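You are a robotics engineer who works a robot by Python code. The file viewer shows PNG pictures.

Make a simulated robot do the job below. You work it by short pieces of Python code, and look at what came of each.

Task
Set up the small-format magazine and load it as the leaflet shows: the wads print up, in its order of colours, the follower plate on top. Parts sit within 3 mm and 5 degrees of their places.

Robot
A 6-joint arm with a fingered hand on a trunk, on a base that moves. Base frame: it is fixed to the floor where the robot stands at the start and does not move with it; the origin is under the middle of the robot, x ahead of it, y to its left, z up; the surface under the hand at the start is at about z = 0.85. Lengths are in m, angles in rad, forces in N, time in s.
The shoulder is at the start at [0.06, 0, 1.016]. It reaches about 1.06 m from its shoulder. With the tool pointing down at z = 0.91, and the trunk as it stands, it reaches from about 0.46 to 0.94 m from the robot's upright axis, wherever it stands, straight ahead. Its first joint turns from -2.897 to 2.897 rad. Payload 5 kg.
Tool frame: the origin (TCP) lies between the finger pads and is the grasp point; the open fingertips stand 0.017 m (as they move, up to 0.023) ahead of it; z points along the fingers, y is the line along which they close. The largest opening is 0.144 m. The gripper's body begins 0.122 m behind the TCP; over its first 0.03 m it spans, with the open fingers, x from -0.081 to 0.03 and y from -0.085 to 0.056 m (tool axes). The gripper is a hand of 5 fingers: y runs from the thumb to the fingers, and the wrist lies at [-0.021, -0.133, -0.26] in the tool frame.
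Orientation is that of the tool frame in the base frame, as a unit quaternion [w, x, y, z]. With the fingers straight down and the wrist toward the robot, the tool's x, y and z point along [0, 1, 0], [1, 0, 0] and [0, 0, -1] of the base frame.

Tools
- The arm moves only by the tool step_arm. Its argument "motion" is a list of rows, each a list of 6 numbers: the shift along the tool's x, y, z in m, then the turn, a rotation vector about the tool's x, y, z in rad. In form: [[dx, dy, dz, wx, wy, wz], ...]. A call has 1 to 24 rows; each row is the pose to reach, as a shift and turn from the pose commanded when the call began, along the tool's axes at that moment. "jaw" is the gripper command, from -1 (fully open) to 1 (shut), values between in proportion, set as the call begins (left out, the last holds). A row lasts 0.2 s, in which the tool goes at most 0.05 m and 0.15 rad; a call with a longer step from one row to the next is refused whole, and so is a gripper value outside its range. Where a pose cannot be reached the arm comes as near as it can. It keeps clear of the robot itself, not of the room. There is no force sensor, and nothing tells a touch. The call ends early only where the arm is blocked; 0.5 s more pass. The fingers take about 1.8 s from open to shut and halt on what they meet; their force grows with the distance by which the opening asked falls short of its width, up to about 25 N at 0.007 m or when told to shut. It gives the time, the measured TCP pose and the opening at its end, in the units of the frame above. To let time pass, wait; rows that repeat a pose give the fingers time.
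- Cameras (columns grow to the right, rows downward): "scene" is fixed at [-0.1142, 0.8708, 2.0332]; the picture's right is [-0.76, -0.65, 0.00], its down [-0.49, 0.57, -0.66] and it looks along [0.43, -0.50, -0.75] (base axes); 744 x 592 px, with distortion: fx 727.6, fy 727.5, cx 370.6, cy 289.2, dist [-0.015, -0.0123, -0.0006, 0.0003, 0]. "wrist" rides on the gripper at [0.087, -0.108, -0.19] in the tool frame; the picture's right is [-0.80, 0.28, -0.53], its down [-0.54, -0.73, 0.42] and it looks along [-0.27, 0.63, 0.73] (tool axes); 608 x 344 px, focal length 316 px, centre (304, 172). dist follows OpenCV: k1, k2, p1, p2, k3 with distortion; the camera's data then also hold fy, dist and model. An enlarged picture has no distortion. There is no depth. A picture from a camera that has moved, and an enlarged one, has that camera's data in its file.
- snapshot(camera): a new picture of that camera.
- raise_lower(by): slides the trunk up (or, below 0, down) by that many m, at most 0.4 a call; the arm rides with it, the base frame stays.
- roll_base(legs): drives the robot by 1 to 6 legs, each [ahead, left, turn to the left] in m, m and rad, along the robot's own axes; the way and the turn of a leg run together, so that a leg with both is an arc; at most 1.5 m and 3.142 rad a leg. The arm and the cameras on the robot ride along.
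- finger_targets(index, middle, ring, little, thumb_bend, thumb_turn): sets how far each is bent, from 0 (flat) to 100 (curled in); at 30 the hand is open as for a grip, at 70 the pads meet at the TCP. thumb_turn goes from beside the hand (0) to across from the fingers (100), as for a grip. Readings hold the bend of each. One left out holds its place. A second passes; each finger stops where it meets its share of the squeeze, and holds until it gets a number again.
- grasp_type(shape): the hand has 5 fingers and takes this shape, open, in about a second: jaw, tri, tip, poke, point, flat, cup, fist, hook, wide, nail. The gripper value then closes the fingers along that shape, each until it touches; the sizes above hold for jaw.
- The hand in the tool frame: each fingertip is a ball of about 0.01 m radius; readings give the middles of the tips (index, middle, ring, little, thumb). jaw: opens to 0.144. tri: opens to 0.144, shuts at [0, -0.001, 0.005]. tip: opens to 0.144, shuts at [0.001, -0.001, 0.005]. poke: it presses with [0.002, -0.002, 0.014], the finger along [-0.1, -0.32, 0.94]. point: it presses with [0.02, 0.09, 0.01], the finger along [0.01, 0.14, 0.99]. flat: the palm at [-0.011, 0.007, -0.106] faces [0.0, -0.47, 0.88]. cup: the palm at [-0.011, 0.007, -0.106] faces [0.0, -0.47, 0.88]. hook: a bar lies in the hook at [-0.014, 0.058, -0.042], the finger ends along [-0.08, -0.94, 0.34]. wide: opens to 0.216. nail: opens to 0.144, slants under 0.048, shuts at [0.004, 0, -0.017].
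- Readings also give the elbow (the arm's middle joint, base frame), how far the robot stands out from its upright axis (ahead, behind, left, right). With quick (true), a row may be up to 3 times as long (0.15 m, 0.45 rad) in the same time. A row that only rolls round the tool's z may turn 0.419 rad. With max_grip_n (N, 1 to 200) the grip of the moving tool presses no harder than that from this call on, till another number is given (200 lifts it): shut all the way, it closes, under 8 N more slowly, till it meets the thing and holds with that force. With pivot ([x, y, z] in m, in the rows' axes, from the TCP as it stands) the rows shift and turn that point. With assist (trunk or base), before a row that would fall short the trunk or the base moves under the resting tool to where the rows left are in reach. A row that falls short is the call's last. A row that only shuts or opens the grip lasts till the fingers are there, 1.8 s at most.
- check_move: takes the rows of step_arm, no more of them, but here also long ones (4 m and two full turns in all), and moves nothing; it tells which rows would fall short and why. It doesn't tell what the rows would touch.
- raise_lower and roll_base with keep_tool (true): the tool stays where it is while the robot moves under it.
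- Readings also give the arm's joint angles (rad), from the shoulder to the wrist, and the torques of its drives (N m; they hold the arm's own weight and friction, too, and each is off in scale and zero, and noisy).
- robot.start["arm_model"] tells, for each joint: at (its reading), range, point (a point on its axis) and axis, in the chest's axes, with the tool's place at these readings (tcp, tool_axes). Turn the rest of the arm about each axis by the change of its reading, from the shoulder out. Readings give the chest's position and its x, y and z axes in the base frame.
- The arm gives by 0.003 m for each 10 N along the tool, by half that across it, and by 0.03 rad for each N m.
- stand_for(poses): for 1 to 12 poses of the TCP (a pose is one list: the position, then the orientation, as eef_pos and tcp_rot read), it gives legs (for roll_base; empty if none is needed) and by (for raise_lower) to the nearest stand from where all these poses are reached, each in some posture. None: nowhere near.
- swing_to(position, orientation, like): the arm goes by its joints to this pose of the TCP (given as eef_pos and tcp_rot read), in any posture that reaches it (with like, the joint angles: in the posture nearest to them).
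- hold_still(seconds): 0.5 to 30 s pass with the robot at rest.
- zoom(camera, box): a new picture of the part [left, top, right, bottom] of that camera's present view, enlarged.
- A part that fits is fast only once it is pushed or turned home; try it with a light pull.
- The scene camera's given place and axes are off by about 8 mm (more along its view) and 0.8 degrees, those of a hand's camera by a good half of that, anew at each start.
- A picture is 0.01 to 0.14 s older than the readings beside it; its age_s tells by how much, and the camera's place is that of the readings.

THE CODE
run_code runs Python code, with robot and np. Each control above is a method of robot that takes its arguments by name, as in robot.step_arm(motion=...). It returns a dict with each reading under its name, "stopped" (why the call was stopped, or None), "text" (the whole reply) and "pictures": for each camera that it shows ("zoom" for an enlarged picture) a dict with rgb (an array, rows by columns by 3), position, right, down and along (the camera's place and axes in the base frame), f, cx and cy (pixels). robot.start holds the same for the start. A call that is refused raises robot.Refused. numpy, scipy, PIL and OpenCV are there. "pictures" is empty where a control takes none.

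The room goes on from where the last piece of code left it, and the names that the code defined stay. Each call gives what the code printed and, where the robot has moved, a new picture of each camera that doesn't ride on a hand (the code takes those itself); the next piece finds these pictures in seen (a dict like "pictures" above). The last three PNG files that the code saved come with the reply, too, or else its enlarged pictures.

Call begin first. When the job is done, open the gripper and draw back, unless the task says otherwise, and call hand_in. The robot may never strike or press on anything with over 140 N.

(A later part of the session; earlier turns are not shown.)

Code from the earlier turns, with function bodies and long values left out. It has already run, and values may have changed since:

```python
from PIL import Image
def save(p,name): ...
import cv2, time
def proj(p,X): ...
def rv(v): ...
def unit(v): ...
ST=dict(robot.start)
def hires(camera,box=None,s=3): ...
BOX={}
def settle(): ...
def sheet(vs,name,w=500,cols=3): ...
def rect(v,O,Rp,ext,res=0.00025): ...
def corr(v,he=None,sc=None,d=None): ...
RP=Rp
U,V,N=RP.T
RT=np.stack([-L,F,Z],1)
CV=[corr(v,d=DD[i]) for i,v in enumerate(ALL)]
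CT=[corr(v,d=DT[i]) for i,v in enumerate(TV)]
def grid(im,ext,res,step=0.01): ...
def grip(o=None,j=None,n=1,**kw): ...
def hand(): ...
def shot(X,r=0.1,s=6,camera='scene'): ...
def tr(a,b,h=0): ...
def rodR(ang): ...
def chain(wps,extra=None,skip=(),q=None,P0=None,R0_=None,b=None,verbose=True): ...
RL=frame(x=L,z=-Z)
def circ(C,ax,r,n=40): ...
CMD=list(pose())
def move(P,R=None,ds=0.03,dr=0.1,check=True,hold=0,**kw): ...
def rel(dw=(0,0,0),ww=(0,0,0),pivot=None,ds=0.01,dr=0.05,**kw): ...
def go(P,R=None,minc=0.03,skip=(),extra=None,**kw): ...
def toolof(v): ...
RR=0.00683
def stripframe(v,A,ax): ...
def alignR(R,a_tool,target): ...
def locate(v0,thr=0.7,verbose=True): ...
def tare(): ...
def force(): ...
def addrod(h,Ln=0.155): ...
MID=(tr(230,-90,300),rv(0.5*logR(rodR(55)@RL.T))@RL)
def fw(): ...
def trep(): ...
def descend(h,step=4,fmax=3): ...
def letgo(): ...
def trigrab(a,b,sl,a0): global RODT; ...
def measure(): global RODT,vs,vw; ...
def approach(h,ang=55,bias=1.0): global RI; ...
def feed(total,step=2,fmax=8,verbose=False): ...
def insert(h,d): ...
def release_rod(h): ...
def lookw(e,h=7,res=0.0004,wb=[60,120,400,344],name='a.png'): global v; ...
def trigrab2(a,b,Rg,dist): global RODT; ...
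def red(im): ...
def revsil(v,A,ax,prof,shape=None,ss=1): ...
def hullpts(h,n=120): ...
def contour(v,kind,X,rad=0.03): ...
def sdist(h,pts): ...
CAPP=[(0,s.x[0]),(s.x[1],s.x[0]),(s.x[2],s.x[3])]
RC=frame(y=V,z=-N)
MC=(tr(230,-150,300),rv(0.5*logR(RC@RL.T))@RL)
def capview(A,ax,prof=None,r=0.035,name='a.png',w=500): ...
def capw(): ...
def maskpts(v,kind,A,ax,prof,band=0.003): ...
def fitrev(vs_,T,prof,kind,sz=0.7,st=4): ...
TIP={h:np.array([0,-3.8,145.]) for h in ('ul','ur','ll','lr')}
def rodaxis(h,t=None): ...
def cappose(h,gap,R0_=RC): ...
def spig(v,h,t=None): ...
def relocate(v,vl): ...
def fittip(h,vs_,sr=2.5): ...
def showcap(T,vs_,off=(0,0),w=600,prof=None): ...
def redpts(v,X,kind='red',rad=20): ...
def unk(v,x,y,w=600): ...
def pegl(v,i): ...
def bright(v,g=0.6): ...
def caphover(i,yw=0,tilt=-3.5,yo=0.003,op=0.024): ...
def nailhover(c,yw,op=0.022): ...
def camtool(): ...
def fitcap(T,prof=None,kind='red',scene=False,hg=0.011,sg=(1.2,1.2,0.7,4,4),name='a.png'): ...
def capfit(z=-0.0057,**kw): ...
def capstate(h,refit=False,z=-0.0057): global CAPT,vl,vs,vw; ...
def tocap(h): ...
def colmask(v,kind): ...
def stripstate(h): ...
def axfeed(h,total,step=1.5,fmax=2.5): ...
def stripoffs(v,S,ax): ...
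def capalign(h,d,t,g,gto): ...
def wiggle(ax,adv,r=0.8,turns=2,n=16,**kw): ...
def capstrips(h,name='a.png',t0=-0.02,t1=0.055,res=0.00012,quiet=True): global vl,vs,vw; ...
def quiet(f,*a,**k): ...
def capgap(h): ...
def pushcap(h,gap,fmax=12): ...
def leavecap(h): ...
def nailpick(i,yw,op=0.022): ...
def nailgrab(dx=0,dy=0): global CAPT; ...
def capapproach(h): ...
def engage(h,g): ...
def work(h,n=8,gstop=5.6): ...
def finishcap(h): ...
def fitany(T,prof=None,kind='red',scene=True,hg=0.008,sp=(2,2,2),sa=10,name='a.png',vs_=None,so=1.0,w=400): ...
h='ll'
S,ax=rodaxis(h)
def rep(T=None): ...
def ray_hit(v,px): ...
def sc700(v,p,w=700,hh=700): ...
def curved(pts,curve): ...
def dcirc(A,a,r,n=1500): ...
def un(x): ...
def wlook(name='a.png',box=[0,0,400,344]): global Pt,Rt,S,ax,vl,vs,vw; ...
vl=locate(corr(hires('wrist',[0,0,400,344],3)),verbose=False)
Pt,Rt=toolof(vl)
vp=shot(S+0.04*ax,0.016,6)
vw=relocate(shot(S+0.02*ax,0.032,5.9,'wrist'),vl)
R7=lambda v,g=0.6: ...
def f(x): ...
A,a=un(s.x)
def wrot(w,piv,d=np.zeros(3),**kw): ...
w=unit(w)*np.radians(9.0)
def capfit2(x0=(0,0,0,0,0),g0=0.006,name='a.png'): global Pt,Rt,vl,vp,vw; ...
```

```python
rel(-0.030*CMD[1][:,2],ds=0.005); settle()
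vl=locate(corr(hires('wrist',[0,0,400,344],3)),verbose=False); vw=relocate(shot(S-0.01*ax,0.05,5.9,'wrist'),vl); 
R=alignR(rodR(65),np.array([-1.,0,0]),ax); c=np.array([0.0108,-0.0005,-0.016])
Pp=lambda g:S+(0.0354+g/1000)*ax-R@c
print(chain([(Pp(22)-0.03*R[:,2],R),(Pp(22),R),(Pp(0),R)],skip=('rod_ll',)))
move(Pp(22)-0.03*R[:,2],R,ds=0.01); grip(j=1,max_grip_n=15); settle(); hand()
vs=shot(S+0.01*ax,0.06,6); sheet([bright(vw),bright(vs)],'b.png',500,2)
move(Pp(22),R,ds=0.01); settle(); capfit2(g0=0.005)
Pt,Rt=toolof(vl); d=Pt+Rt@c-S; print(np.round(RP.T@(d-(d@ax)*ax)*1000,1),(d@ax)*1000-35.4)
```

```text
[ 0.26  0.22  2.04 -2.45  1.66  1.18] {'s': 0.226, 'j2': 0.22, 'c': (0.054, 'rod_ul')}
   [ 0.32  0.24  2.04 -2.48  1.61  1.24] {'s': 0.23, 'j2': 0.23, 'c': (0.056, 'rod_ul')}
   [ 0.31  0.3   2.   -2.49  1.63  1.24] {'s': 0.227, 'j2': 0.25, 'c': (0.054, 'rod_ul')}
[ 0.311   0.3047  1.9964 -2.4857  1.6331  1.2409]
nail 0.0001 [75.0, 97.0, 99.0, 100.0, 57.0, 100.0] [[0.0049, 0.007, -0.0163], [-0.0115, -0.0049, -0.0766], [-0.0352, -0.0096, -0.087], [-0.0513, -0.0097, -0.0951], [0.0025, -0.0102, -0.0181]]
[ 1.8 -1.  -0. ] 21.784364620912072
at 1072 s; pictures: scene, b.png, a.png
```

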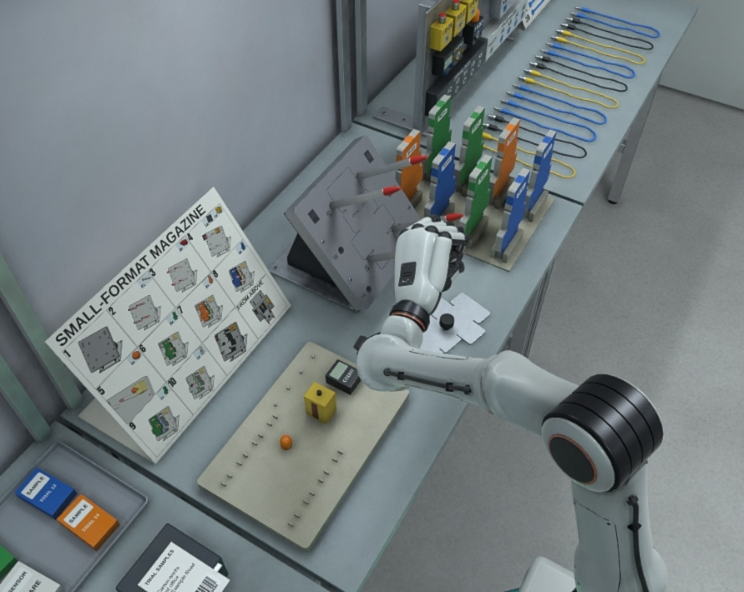

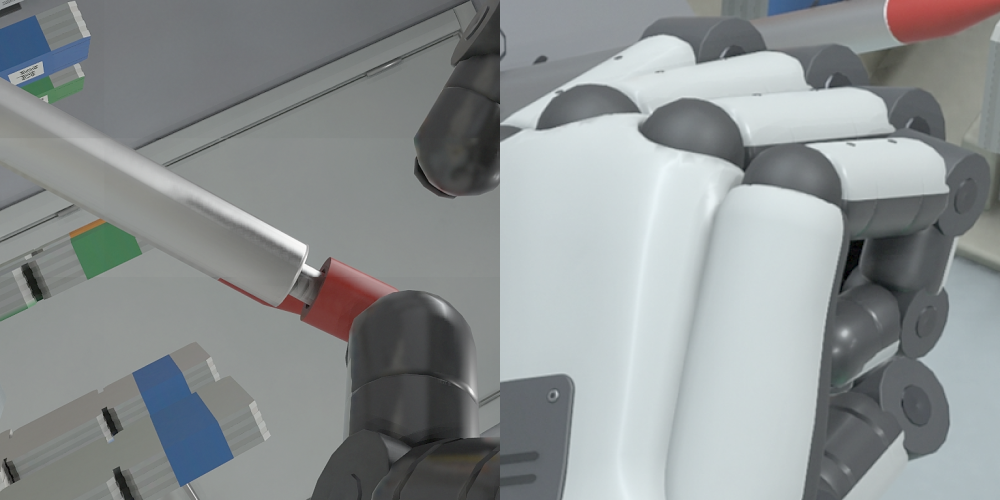

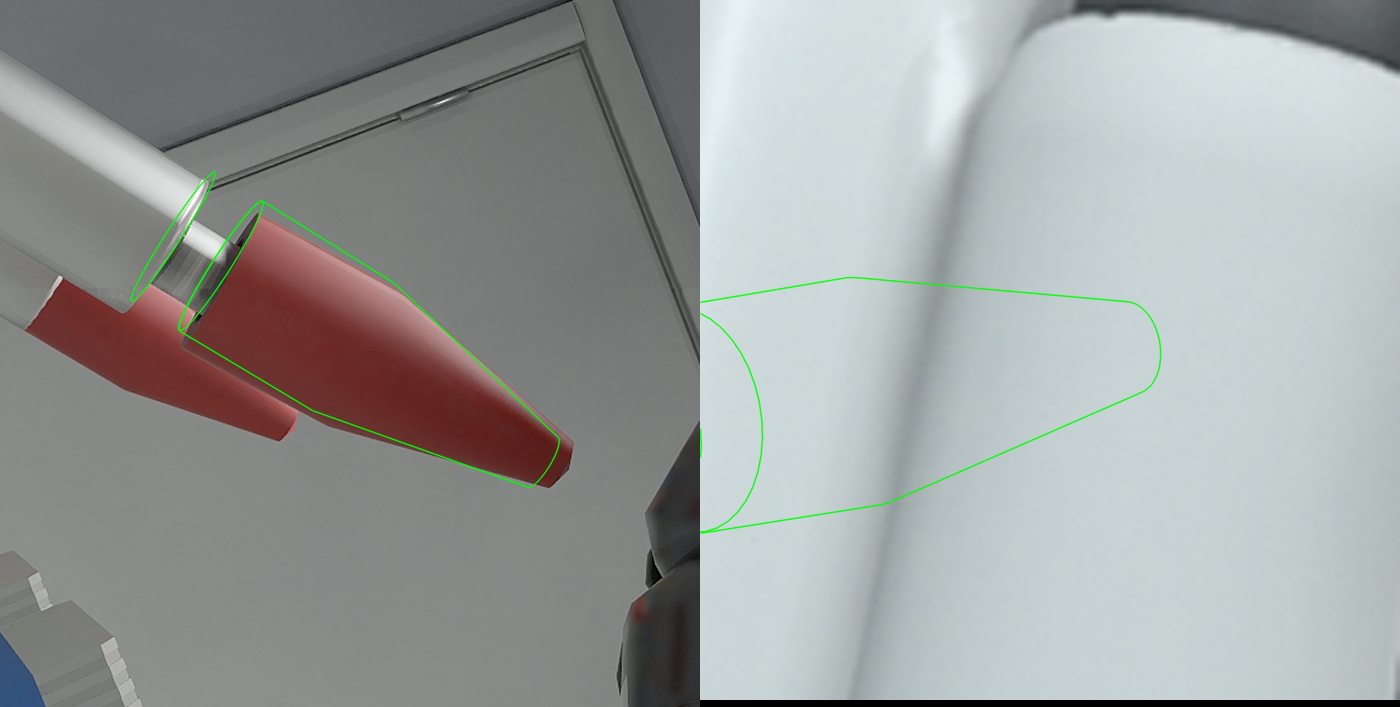

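```python
c=np.array([0.0108,-0.0016,-0.017]); d=Pt+Rt@c-S; rel(-(d-(d@ax)*ax)-0.011*ax,ds=0.004); settle(); tare(); capfit2(g0=0.005,name='b.png')
axfeed(h,18,1.5,11); capfit2(g0=0.0)
```

```text
[-0.6, -2.4, -4.9, -3.6, -3.9, -6.6, -7.4, -9.3, -10.7, -12.2] force stop
at 1084 s; pictures: scene, b.png, a.png
```

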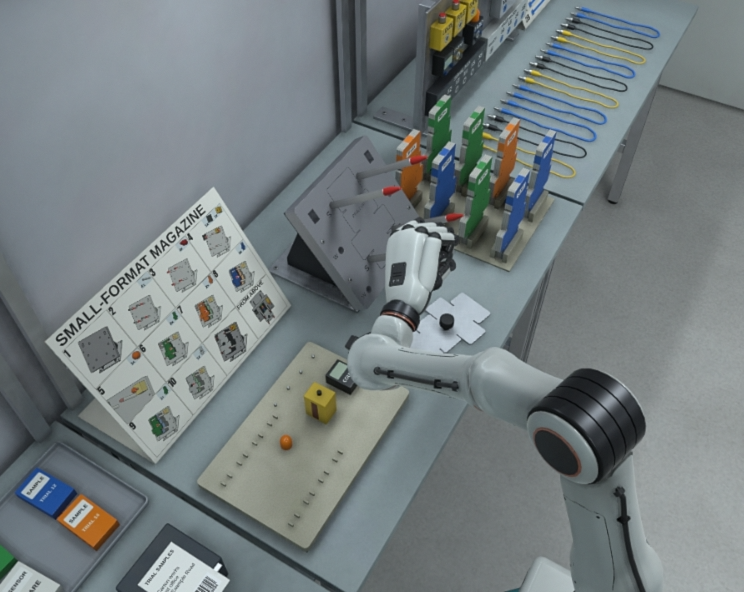

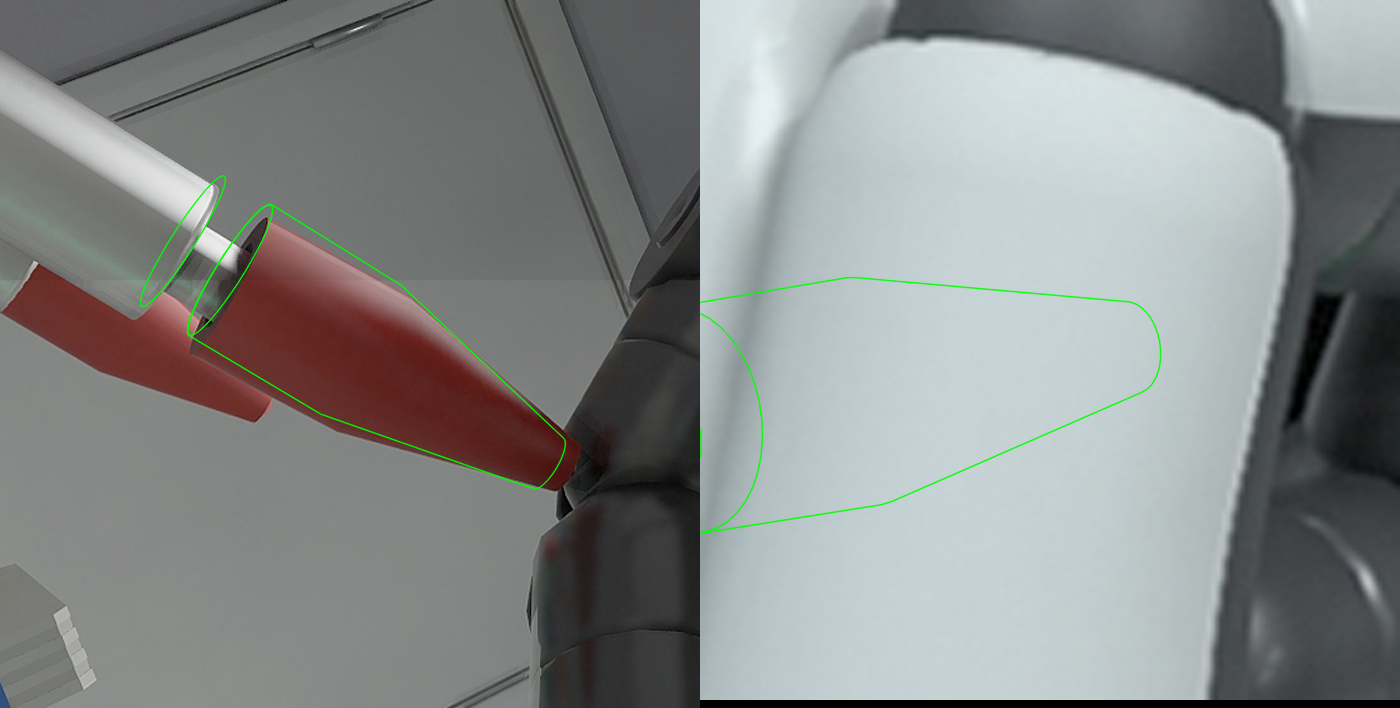

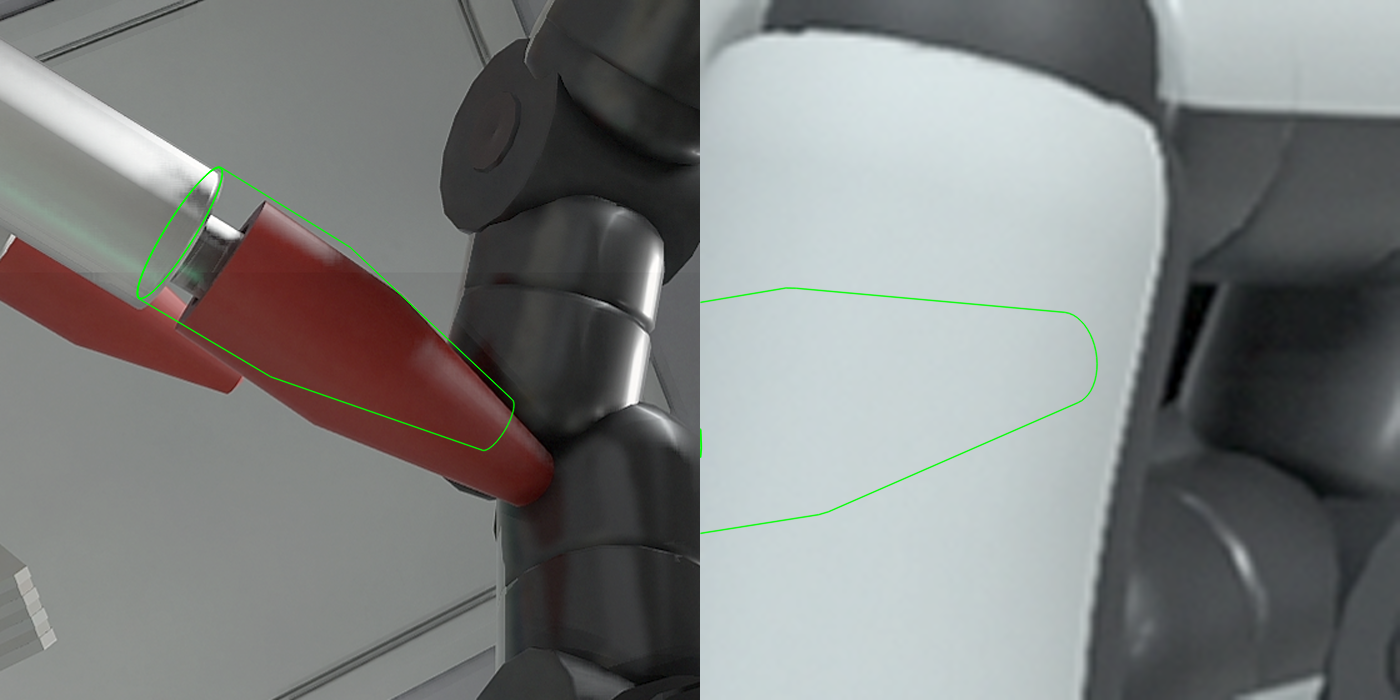

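```python
hand()
rel(0.016*ax,ds=0.003); settle(); rel(0.008*ax,ds=0.004); settle(); hand(); capfit2(g0=0.005)
```

```text
nail 0.0001 [77.0, 100.0, 100.0, 100.0, 58.0, 100.0] [[0.0105, 0.0009, -0.0184], [-0.0121, -0.0038, -0.0824], [-0.0347, -0.0067, -0.0936], [-0.0516, -0.007, -0.1001], [-0.0008, -0.0068, -0.0186]]
nail 0.0001 [75.0, 100.0, 100.0, 100.0, 58.0, 100.0] [[0.006, 0.0066, -0.0144], [-0.0123, -0.0029, -0.0804], [-0.0346, -0.0072, -0.091], [-0.0522, -0.009, -0.0992], [0.0023, -0.0074, -0.0178]]
at 1091 s; pictures: scene, a.png
```

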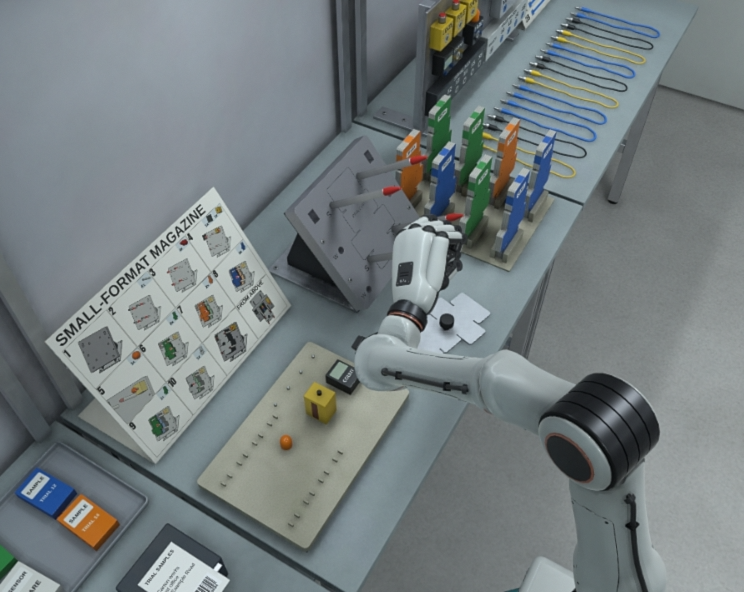

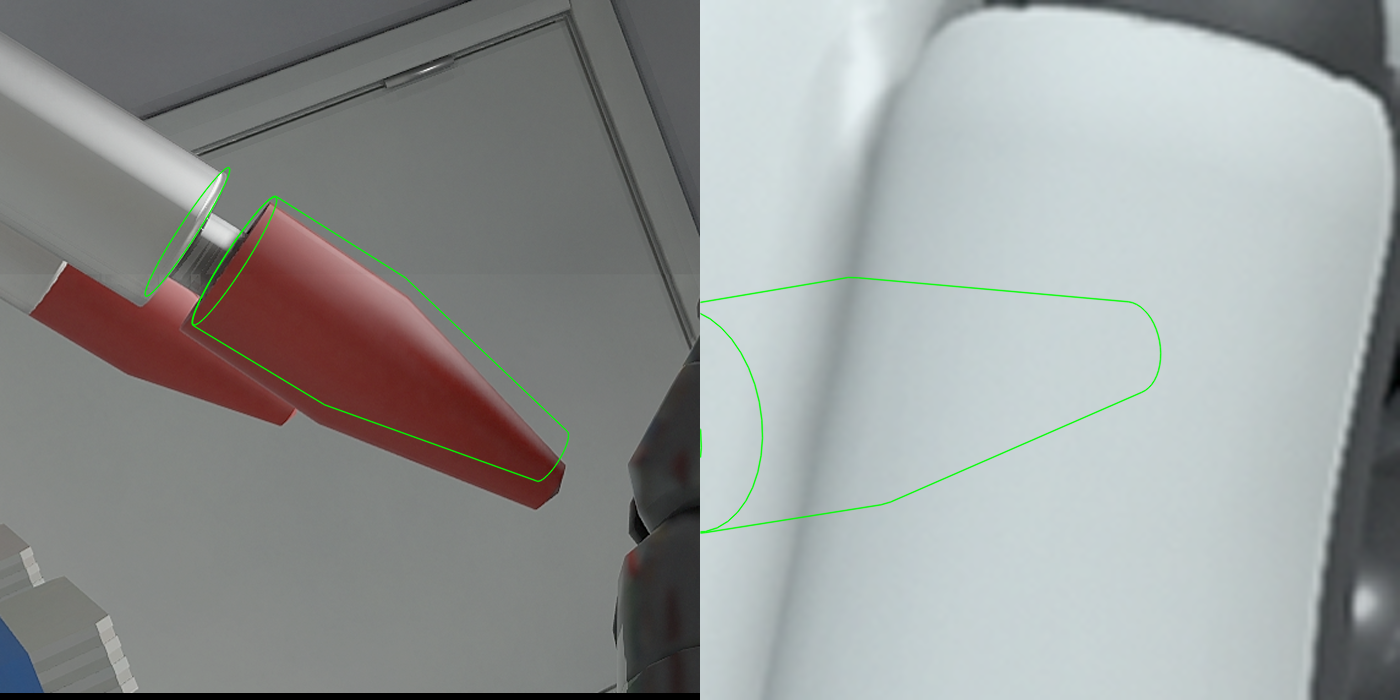

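```python
grip(0.024,max_grip_n=25); addrod('ll',0.187)
rel(0.03*ax-0.02*CMD[1][:,2],ds=0.02); go(*MID); go(tr(80,0,200),RL); go(*MC)
R=alignR(RC,np.array([0,0,-1.]),ax); c=np.array([0.0045,-0.001,-0.0055])
Pp=lambda g:S+(0.0354+g/1000)*ax-R@c
print(chain([(Pp(30),R),(Pp(0),R)],skip=('rod_ll',)))
go(Pp(30),R,skip=('rod_ll',),minc=0.01); settle(); d,t,g=stripstate(h)
```

```text
[ 1.19  0.24  1.92  1.36  1.49 -2.62] {'s': 0.203, 'j2': -0.11, 'c': (0.087, 'rod_lr')}
   [ 1.14  0.28  1.9   1.41  1.46 -2.65] {'s': 0.214, 'j2': 0.24, 'c': (0.077, 'rod_lr')}
[ 1.1402  0.2845  1.9004  1.4106  1.4556 -2.6488]
 rod 1.01 cap 1.93 slope 2.8 deg gap -4.5 rs 0.10
 rod -1.86 cap -4.58 slope -6.8 deg gap 3.1 rs 0.01
cone offset [-2.42 -1.68] tilt [-6.5 -3.9] mouth [0.51 0.1 ]
at 1105 s; pictures: scene, a.png
```

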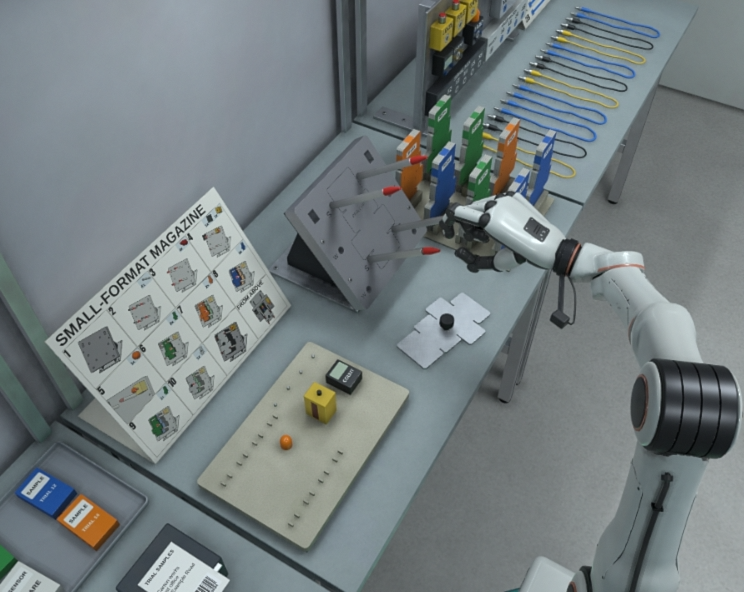

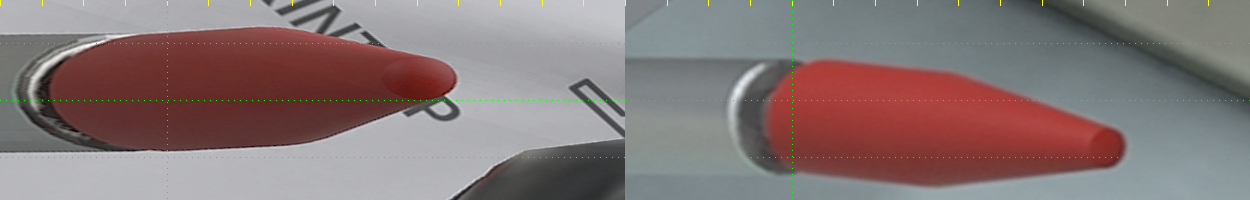

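```python
rows=[(RP.T@stripframe(v,S,ax)[:,1])[:2] for v in (vw,vs)]
ro=np.linalg.solve(rows,[1.01,-1.86]); print('rod off',ro)
TIP[h][:2]+=ro; S,ax=rodaxis(h); print(TIP[h])
off=np.array([-2.42,-1.68])*1.35
R=alignR(RC,np.array([0,0,-1.]),ax)
Pp=lambda g,o=np.zeros(2):S+(0.0354+g/1000)*ax-R@c+RP[:,:2]@o/1000
move(Pp(22,off),R,ds=0.006,dr=0.04); grip(j=1,max_grip_n=15); settle(); hand()
vl=locate(corr(hires('wrist',[0,120,400,344],3)),verbose=False); Pt,Rt=toolof(vl); e=Pp(22,off)-Pt; print(RP.T@e*1000)
rel(e-0.012*ax,ds=0.004); settle(); tare(); capstrips(h,'b.png'); axfeed(h,9,1.5,2.5); capstrips(h)
```

```text
rod off [-1.9727 -0.941 ]
[ -1.6511  -4.328  145.    ]
nail 0.0002 [76.0, 97.0, 98.0, 99.0, 57.0, 100.0] [[0.0069, 0.0054, -0.0156], [-0.0122, -0.0053, -0.0751], [-0.0343, -0.0103, -0.0851], [-0.0512, -0.0103, -0.0942], [0.0034, -0.0097, -0.0171]]
[-0.2093  0.1999  1.4211]
[-0.9, -0.7, -0.7, -1.1, -1.0, -3.8] force stop
at 1114 s; pictures: scene, b.png, a.png
```

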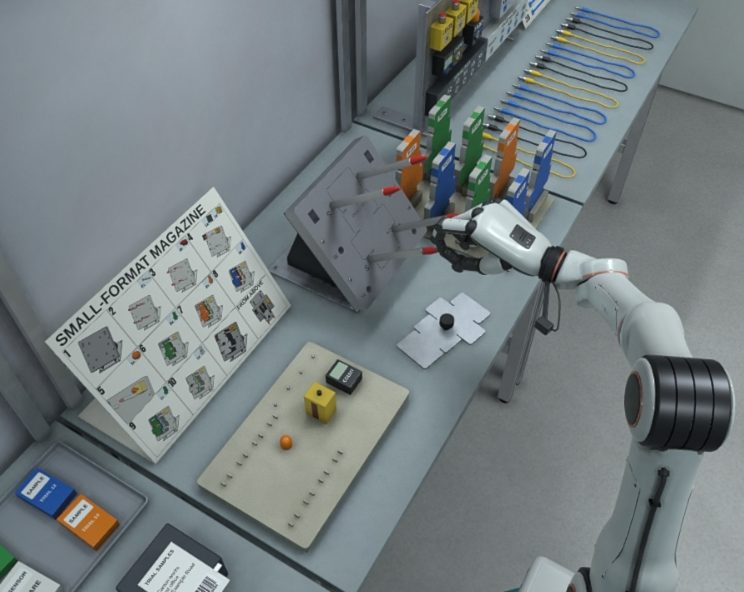

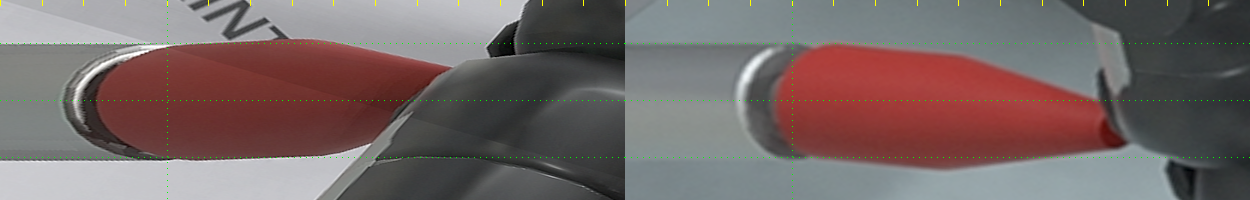

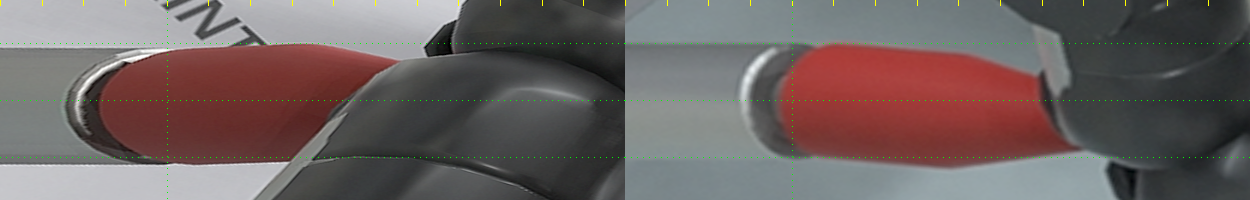

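```python
rel(RP[:,:2]@np.array([4.0,2.6])/1000-0.0005*ax,ds=0.002); settle(); print(force()); capstrips(h,'b.png'); axfeed(h,9,1.5,9); capstrips(h)
```

```text
[-0.249   0.7503 -6.4223]
[-6.6, -9.7] force stop
at 1118 s; pictures: scene, b.png, a.png
```

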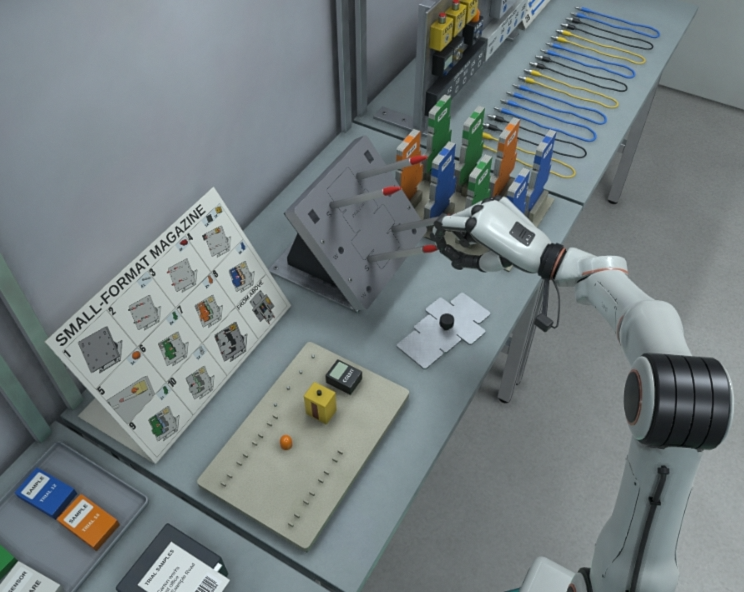

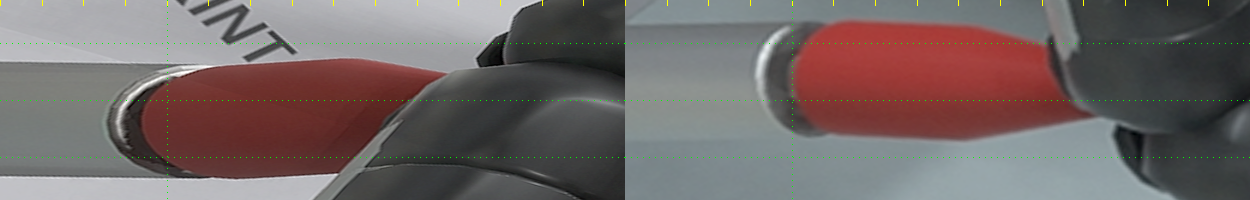

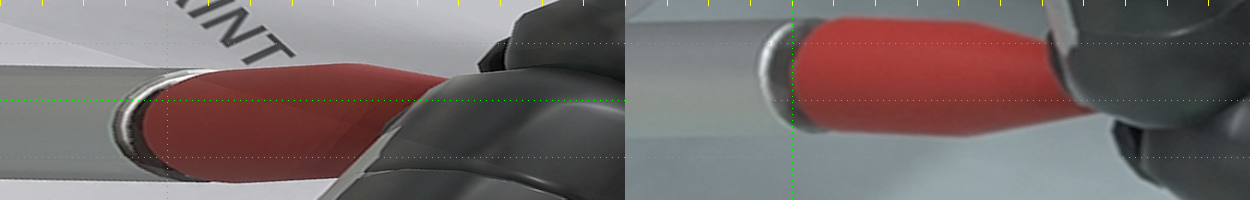

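```python
rel(RP[:,:2]@np.array([2.5,0.3])/1000,ds=0.002); settle(); print(force()); capstrips(h,'b.png'); axfeed(h,7.5,1.5,13); capstrips(h); hand()
```

```text
[ 0.672   1.2267 -8.0051]
[-6.0, -7.0, -8.9, -11.3, -12.6]
nail 0.0002 [76.0, 100.0, 100.0, 100.0, 57.0, 100.0] [[0.0074, 0.0054, -0.0168], [-0.0118, -0.0036, -0.0832], [-0.0351, -0.0058, -0.0934], [-0.0515, -0.0068, -0.1009], [0.0028, -0.01, -0.0195]]
at 1125 s; pictures: scene, b.png, a.png
```

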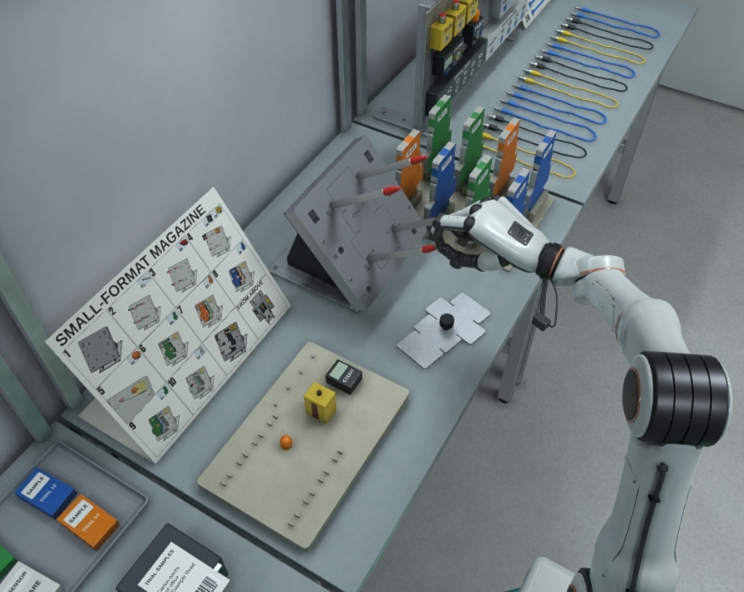

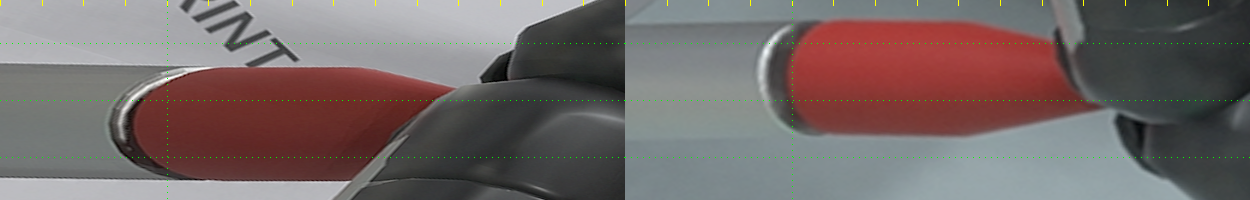

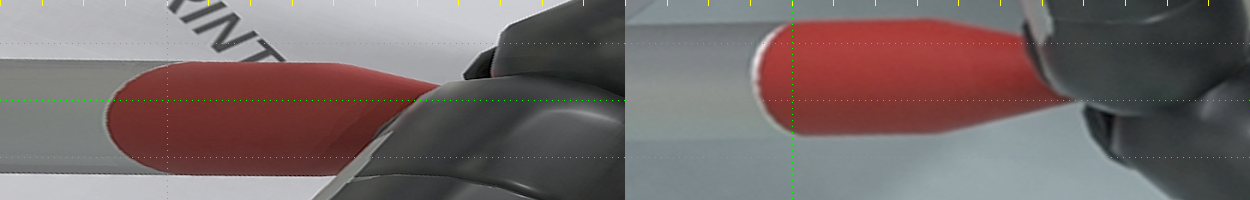

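```python
rel(0.003*ax-0.0018*U,ds=0.002); leavecap('ll'); grip(0.06,max_grip_n=25); settle()
im=corr(hires('wrist',[0,0,608,344],2)); save(im,'a.png') 
print(len(CT),len(CV))
```

```text
4 8
at 1134 s; pictures: scene, a.png
```

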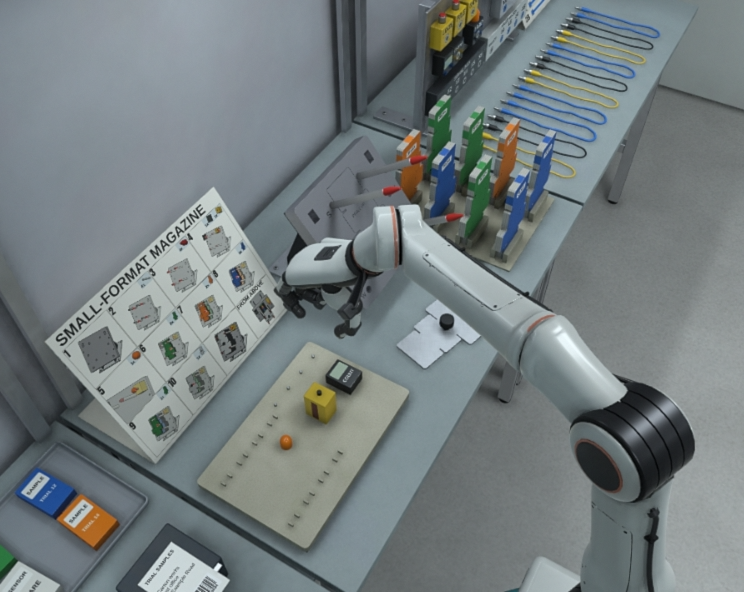

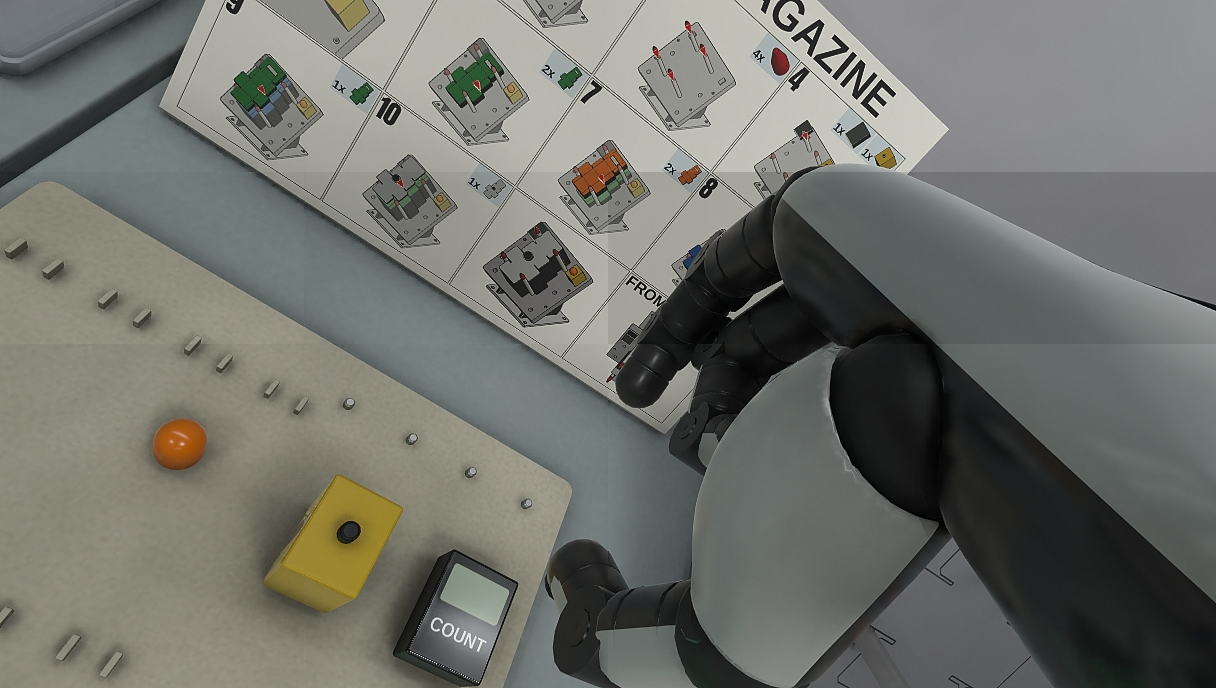

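```python
go(tr(-10,20,180),RL); settle()
vA=corr(hires('wrist',[0,0,608,344],2)); 
c_,R_,h_=BOX['leaf']
z=[corr(hires('wrist',b,5.9)) for b in ([300,30,520,200],)]
save(vA,'a.png'); save(z[0],'b.png')
```

```text
at 1136 s; pictures: scene, a.png, b.png
```

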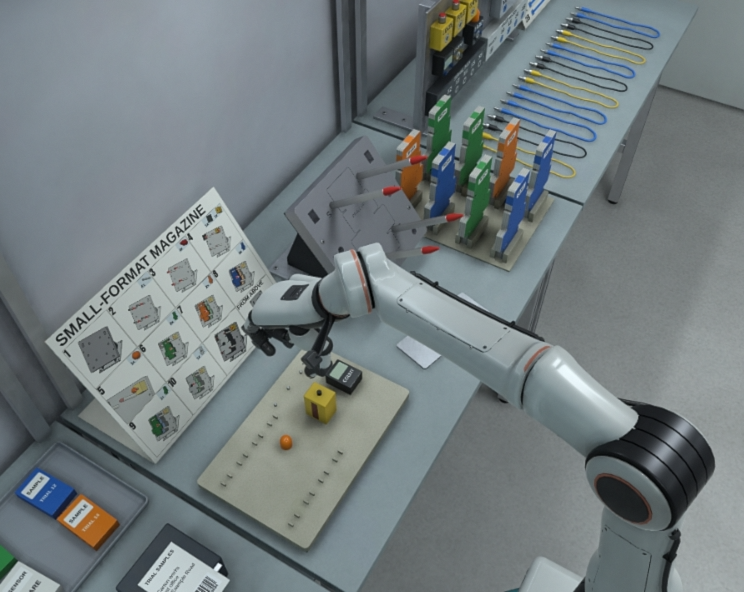

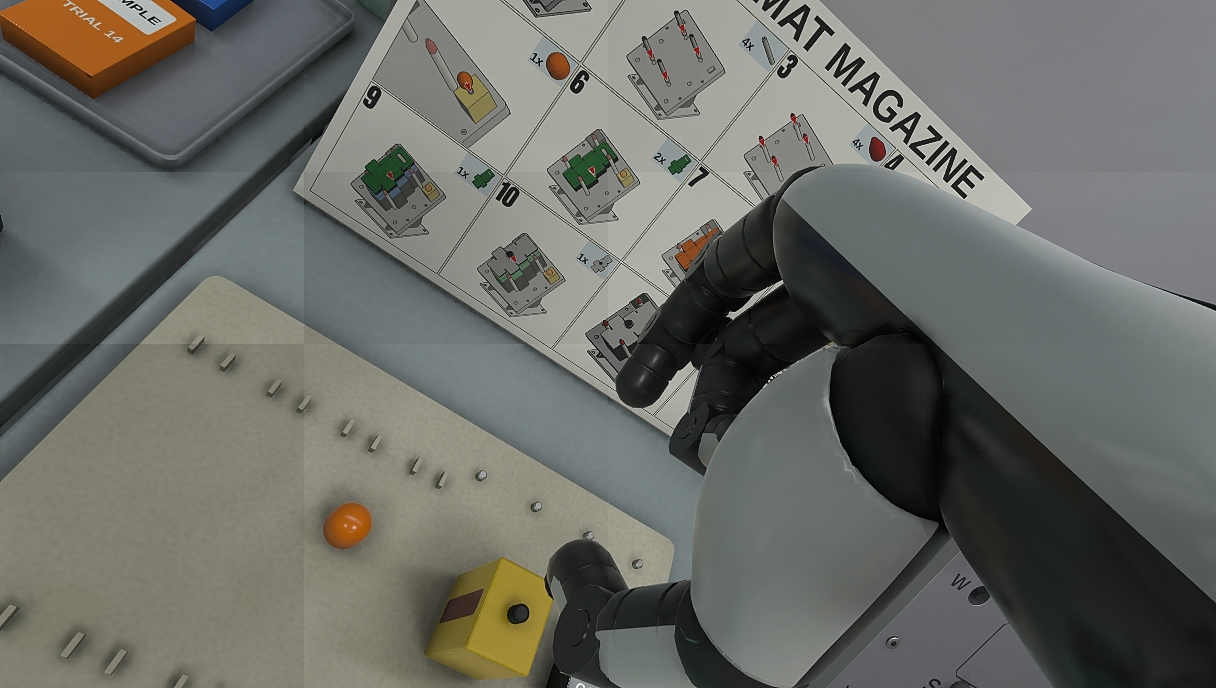

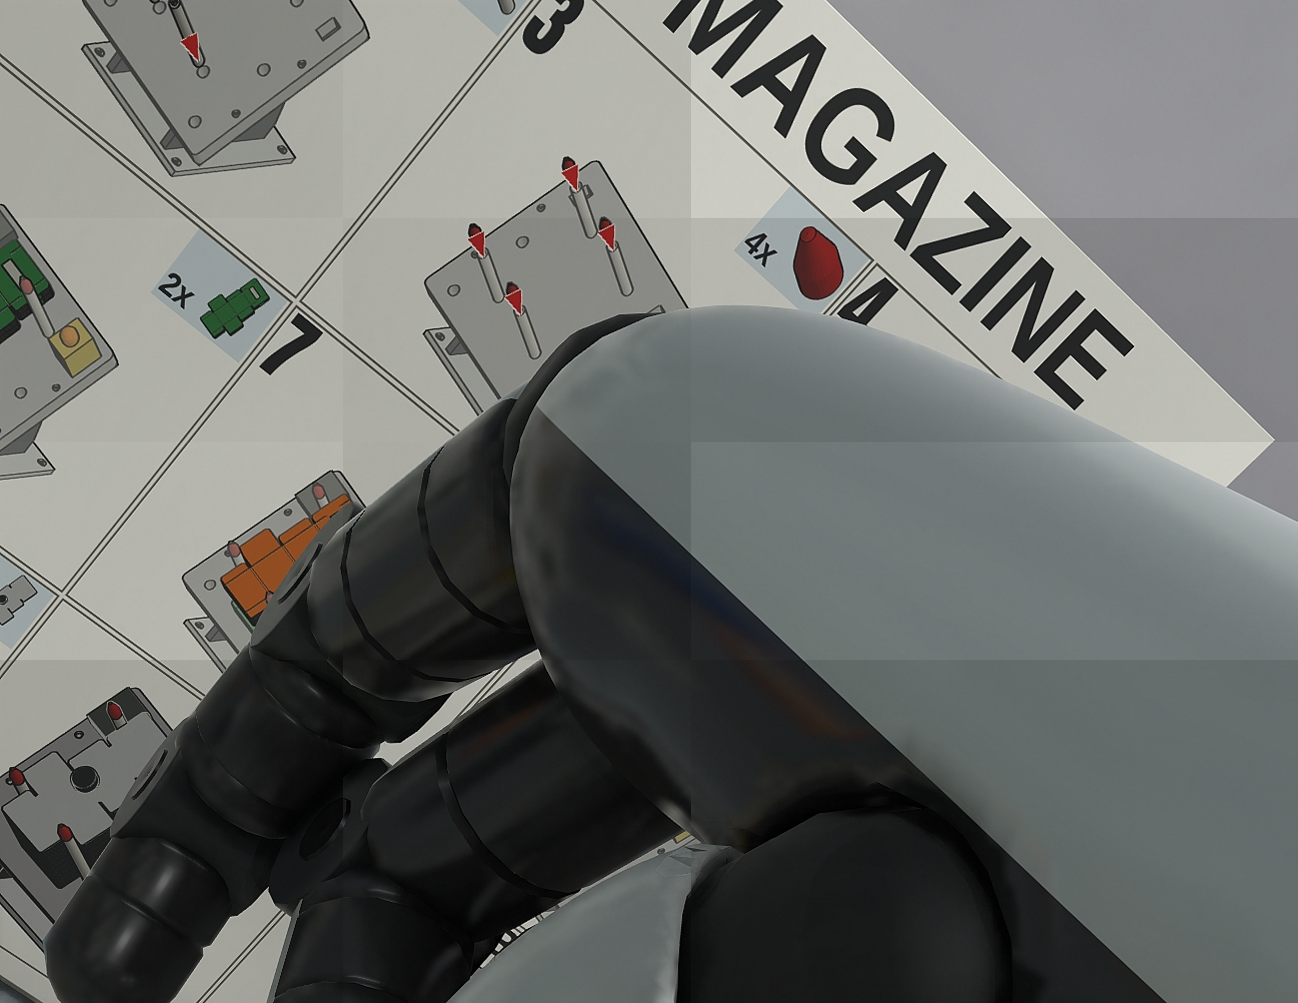

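```python
go(tr(170,30,250),RL); settle()
vB=corr(hires('wrist',[0,0,400,344],5.9))
c_,R_,h_=BOX['leaf']
im=rect(vB,c_,R_,[-0.02,0.215,-0.155,0.13],0.00025); Image.fromarray(im).save('a.png')
sheet([vB],'b.png',900,1)
```

```text
at 1138 s; pictures: scene, a.png, b.png
```

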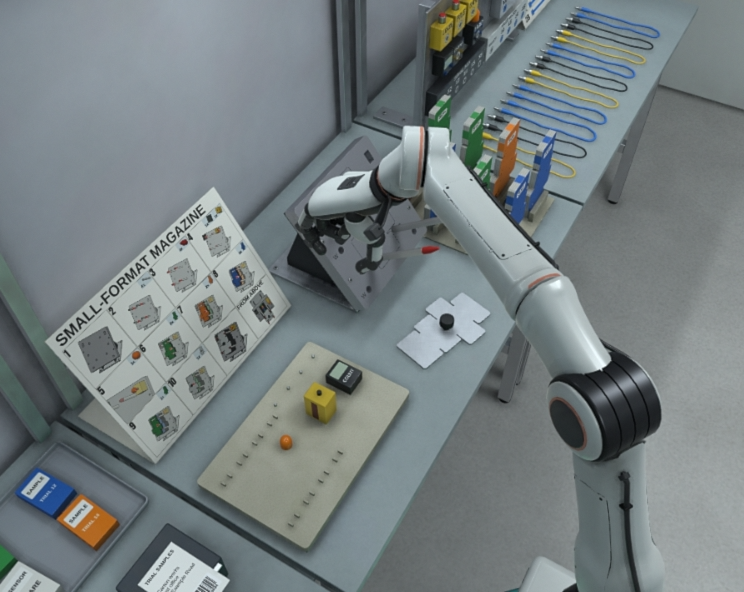

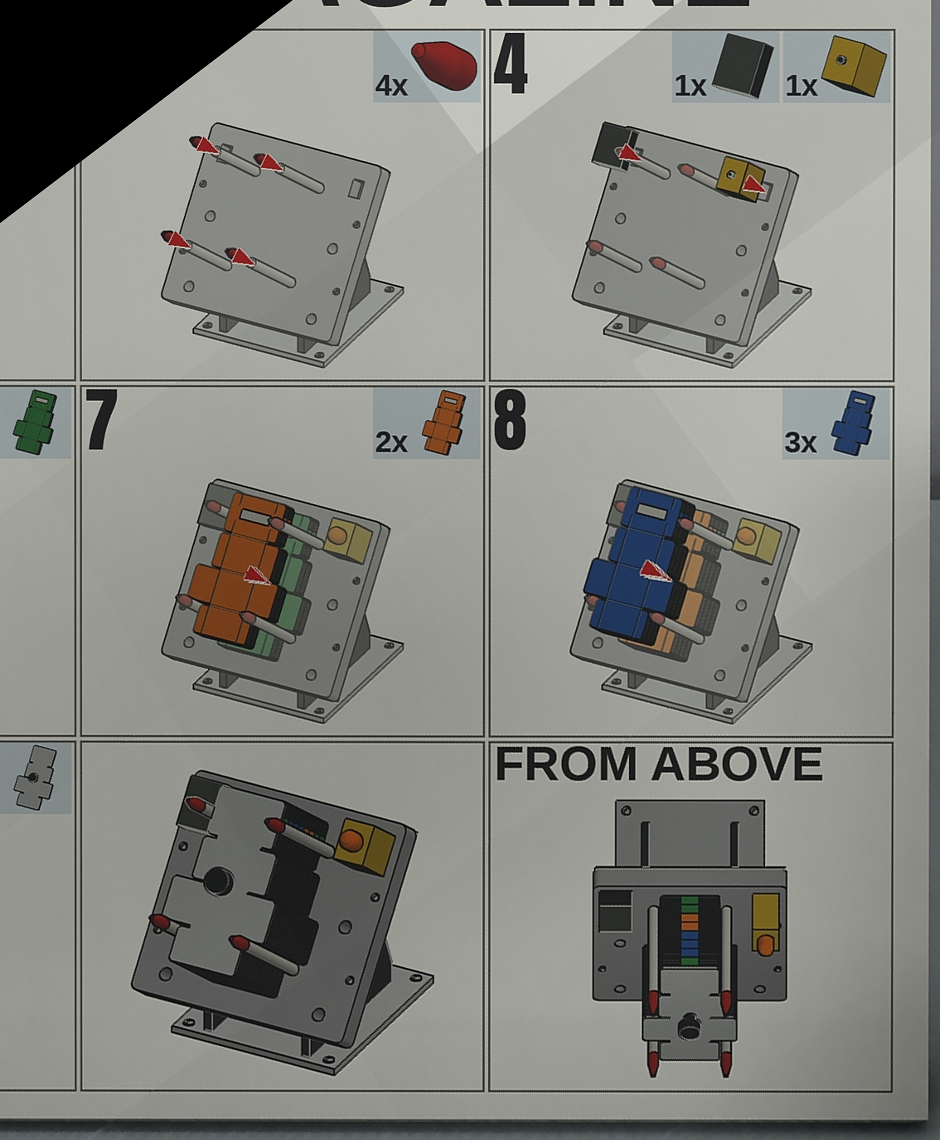

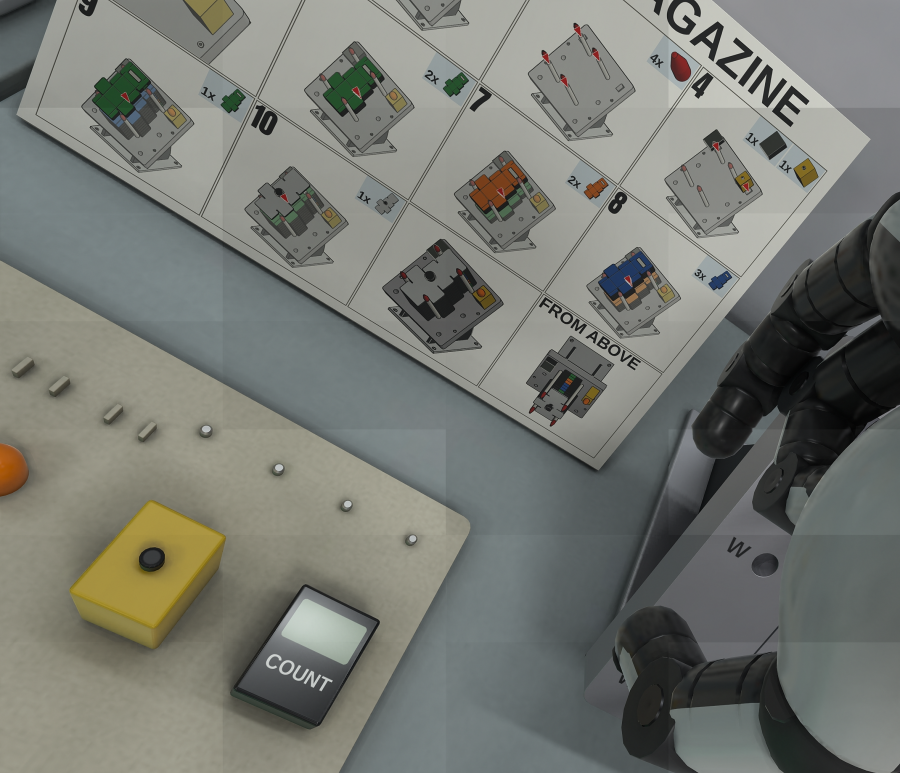

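```python
go(tr(130,-20,150),RL); settle(); vC=corr(hires('wrist',[0,100,400,344],4))
go(tr(60,-110,160),RL@rv([0,0,0.0])); settle(); vD=corr(hires('wrist',[0,60,400,344],4))
vS=shot(tr(60,-9,20),0.08,6)
def trect(v,e,hh,res=0.0002): 
    e=np.array(e)/1000; return grid(rect(v,tr(0,0,hh),RT,e,res),e,res)
Image.fromarray(np.hstack([trect(v,[70,132,-48,30],26) for v in (vB,vC,vD,vS)])).save('a.png')
Image.fromarray(np.hstack([trect(v,[-8,54,-48,30],56) for v in (vB,vC,vD,vS)])).save('b.png')
sheet([vC,vD,vS],'c.png',520,3)
```

```text
at 1142 s; pictures: scene, a.png, b.png, c.png
```

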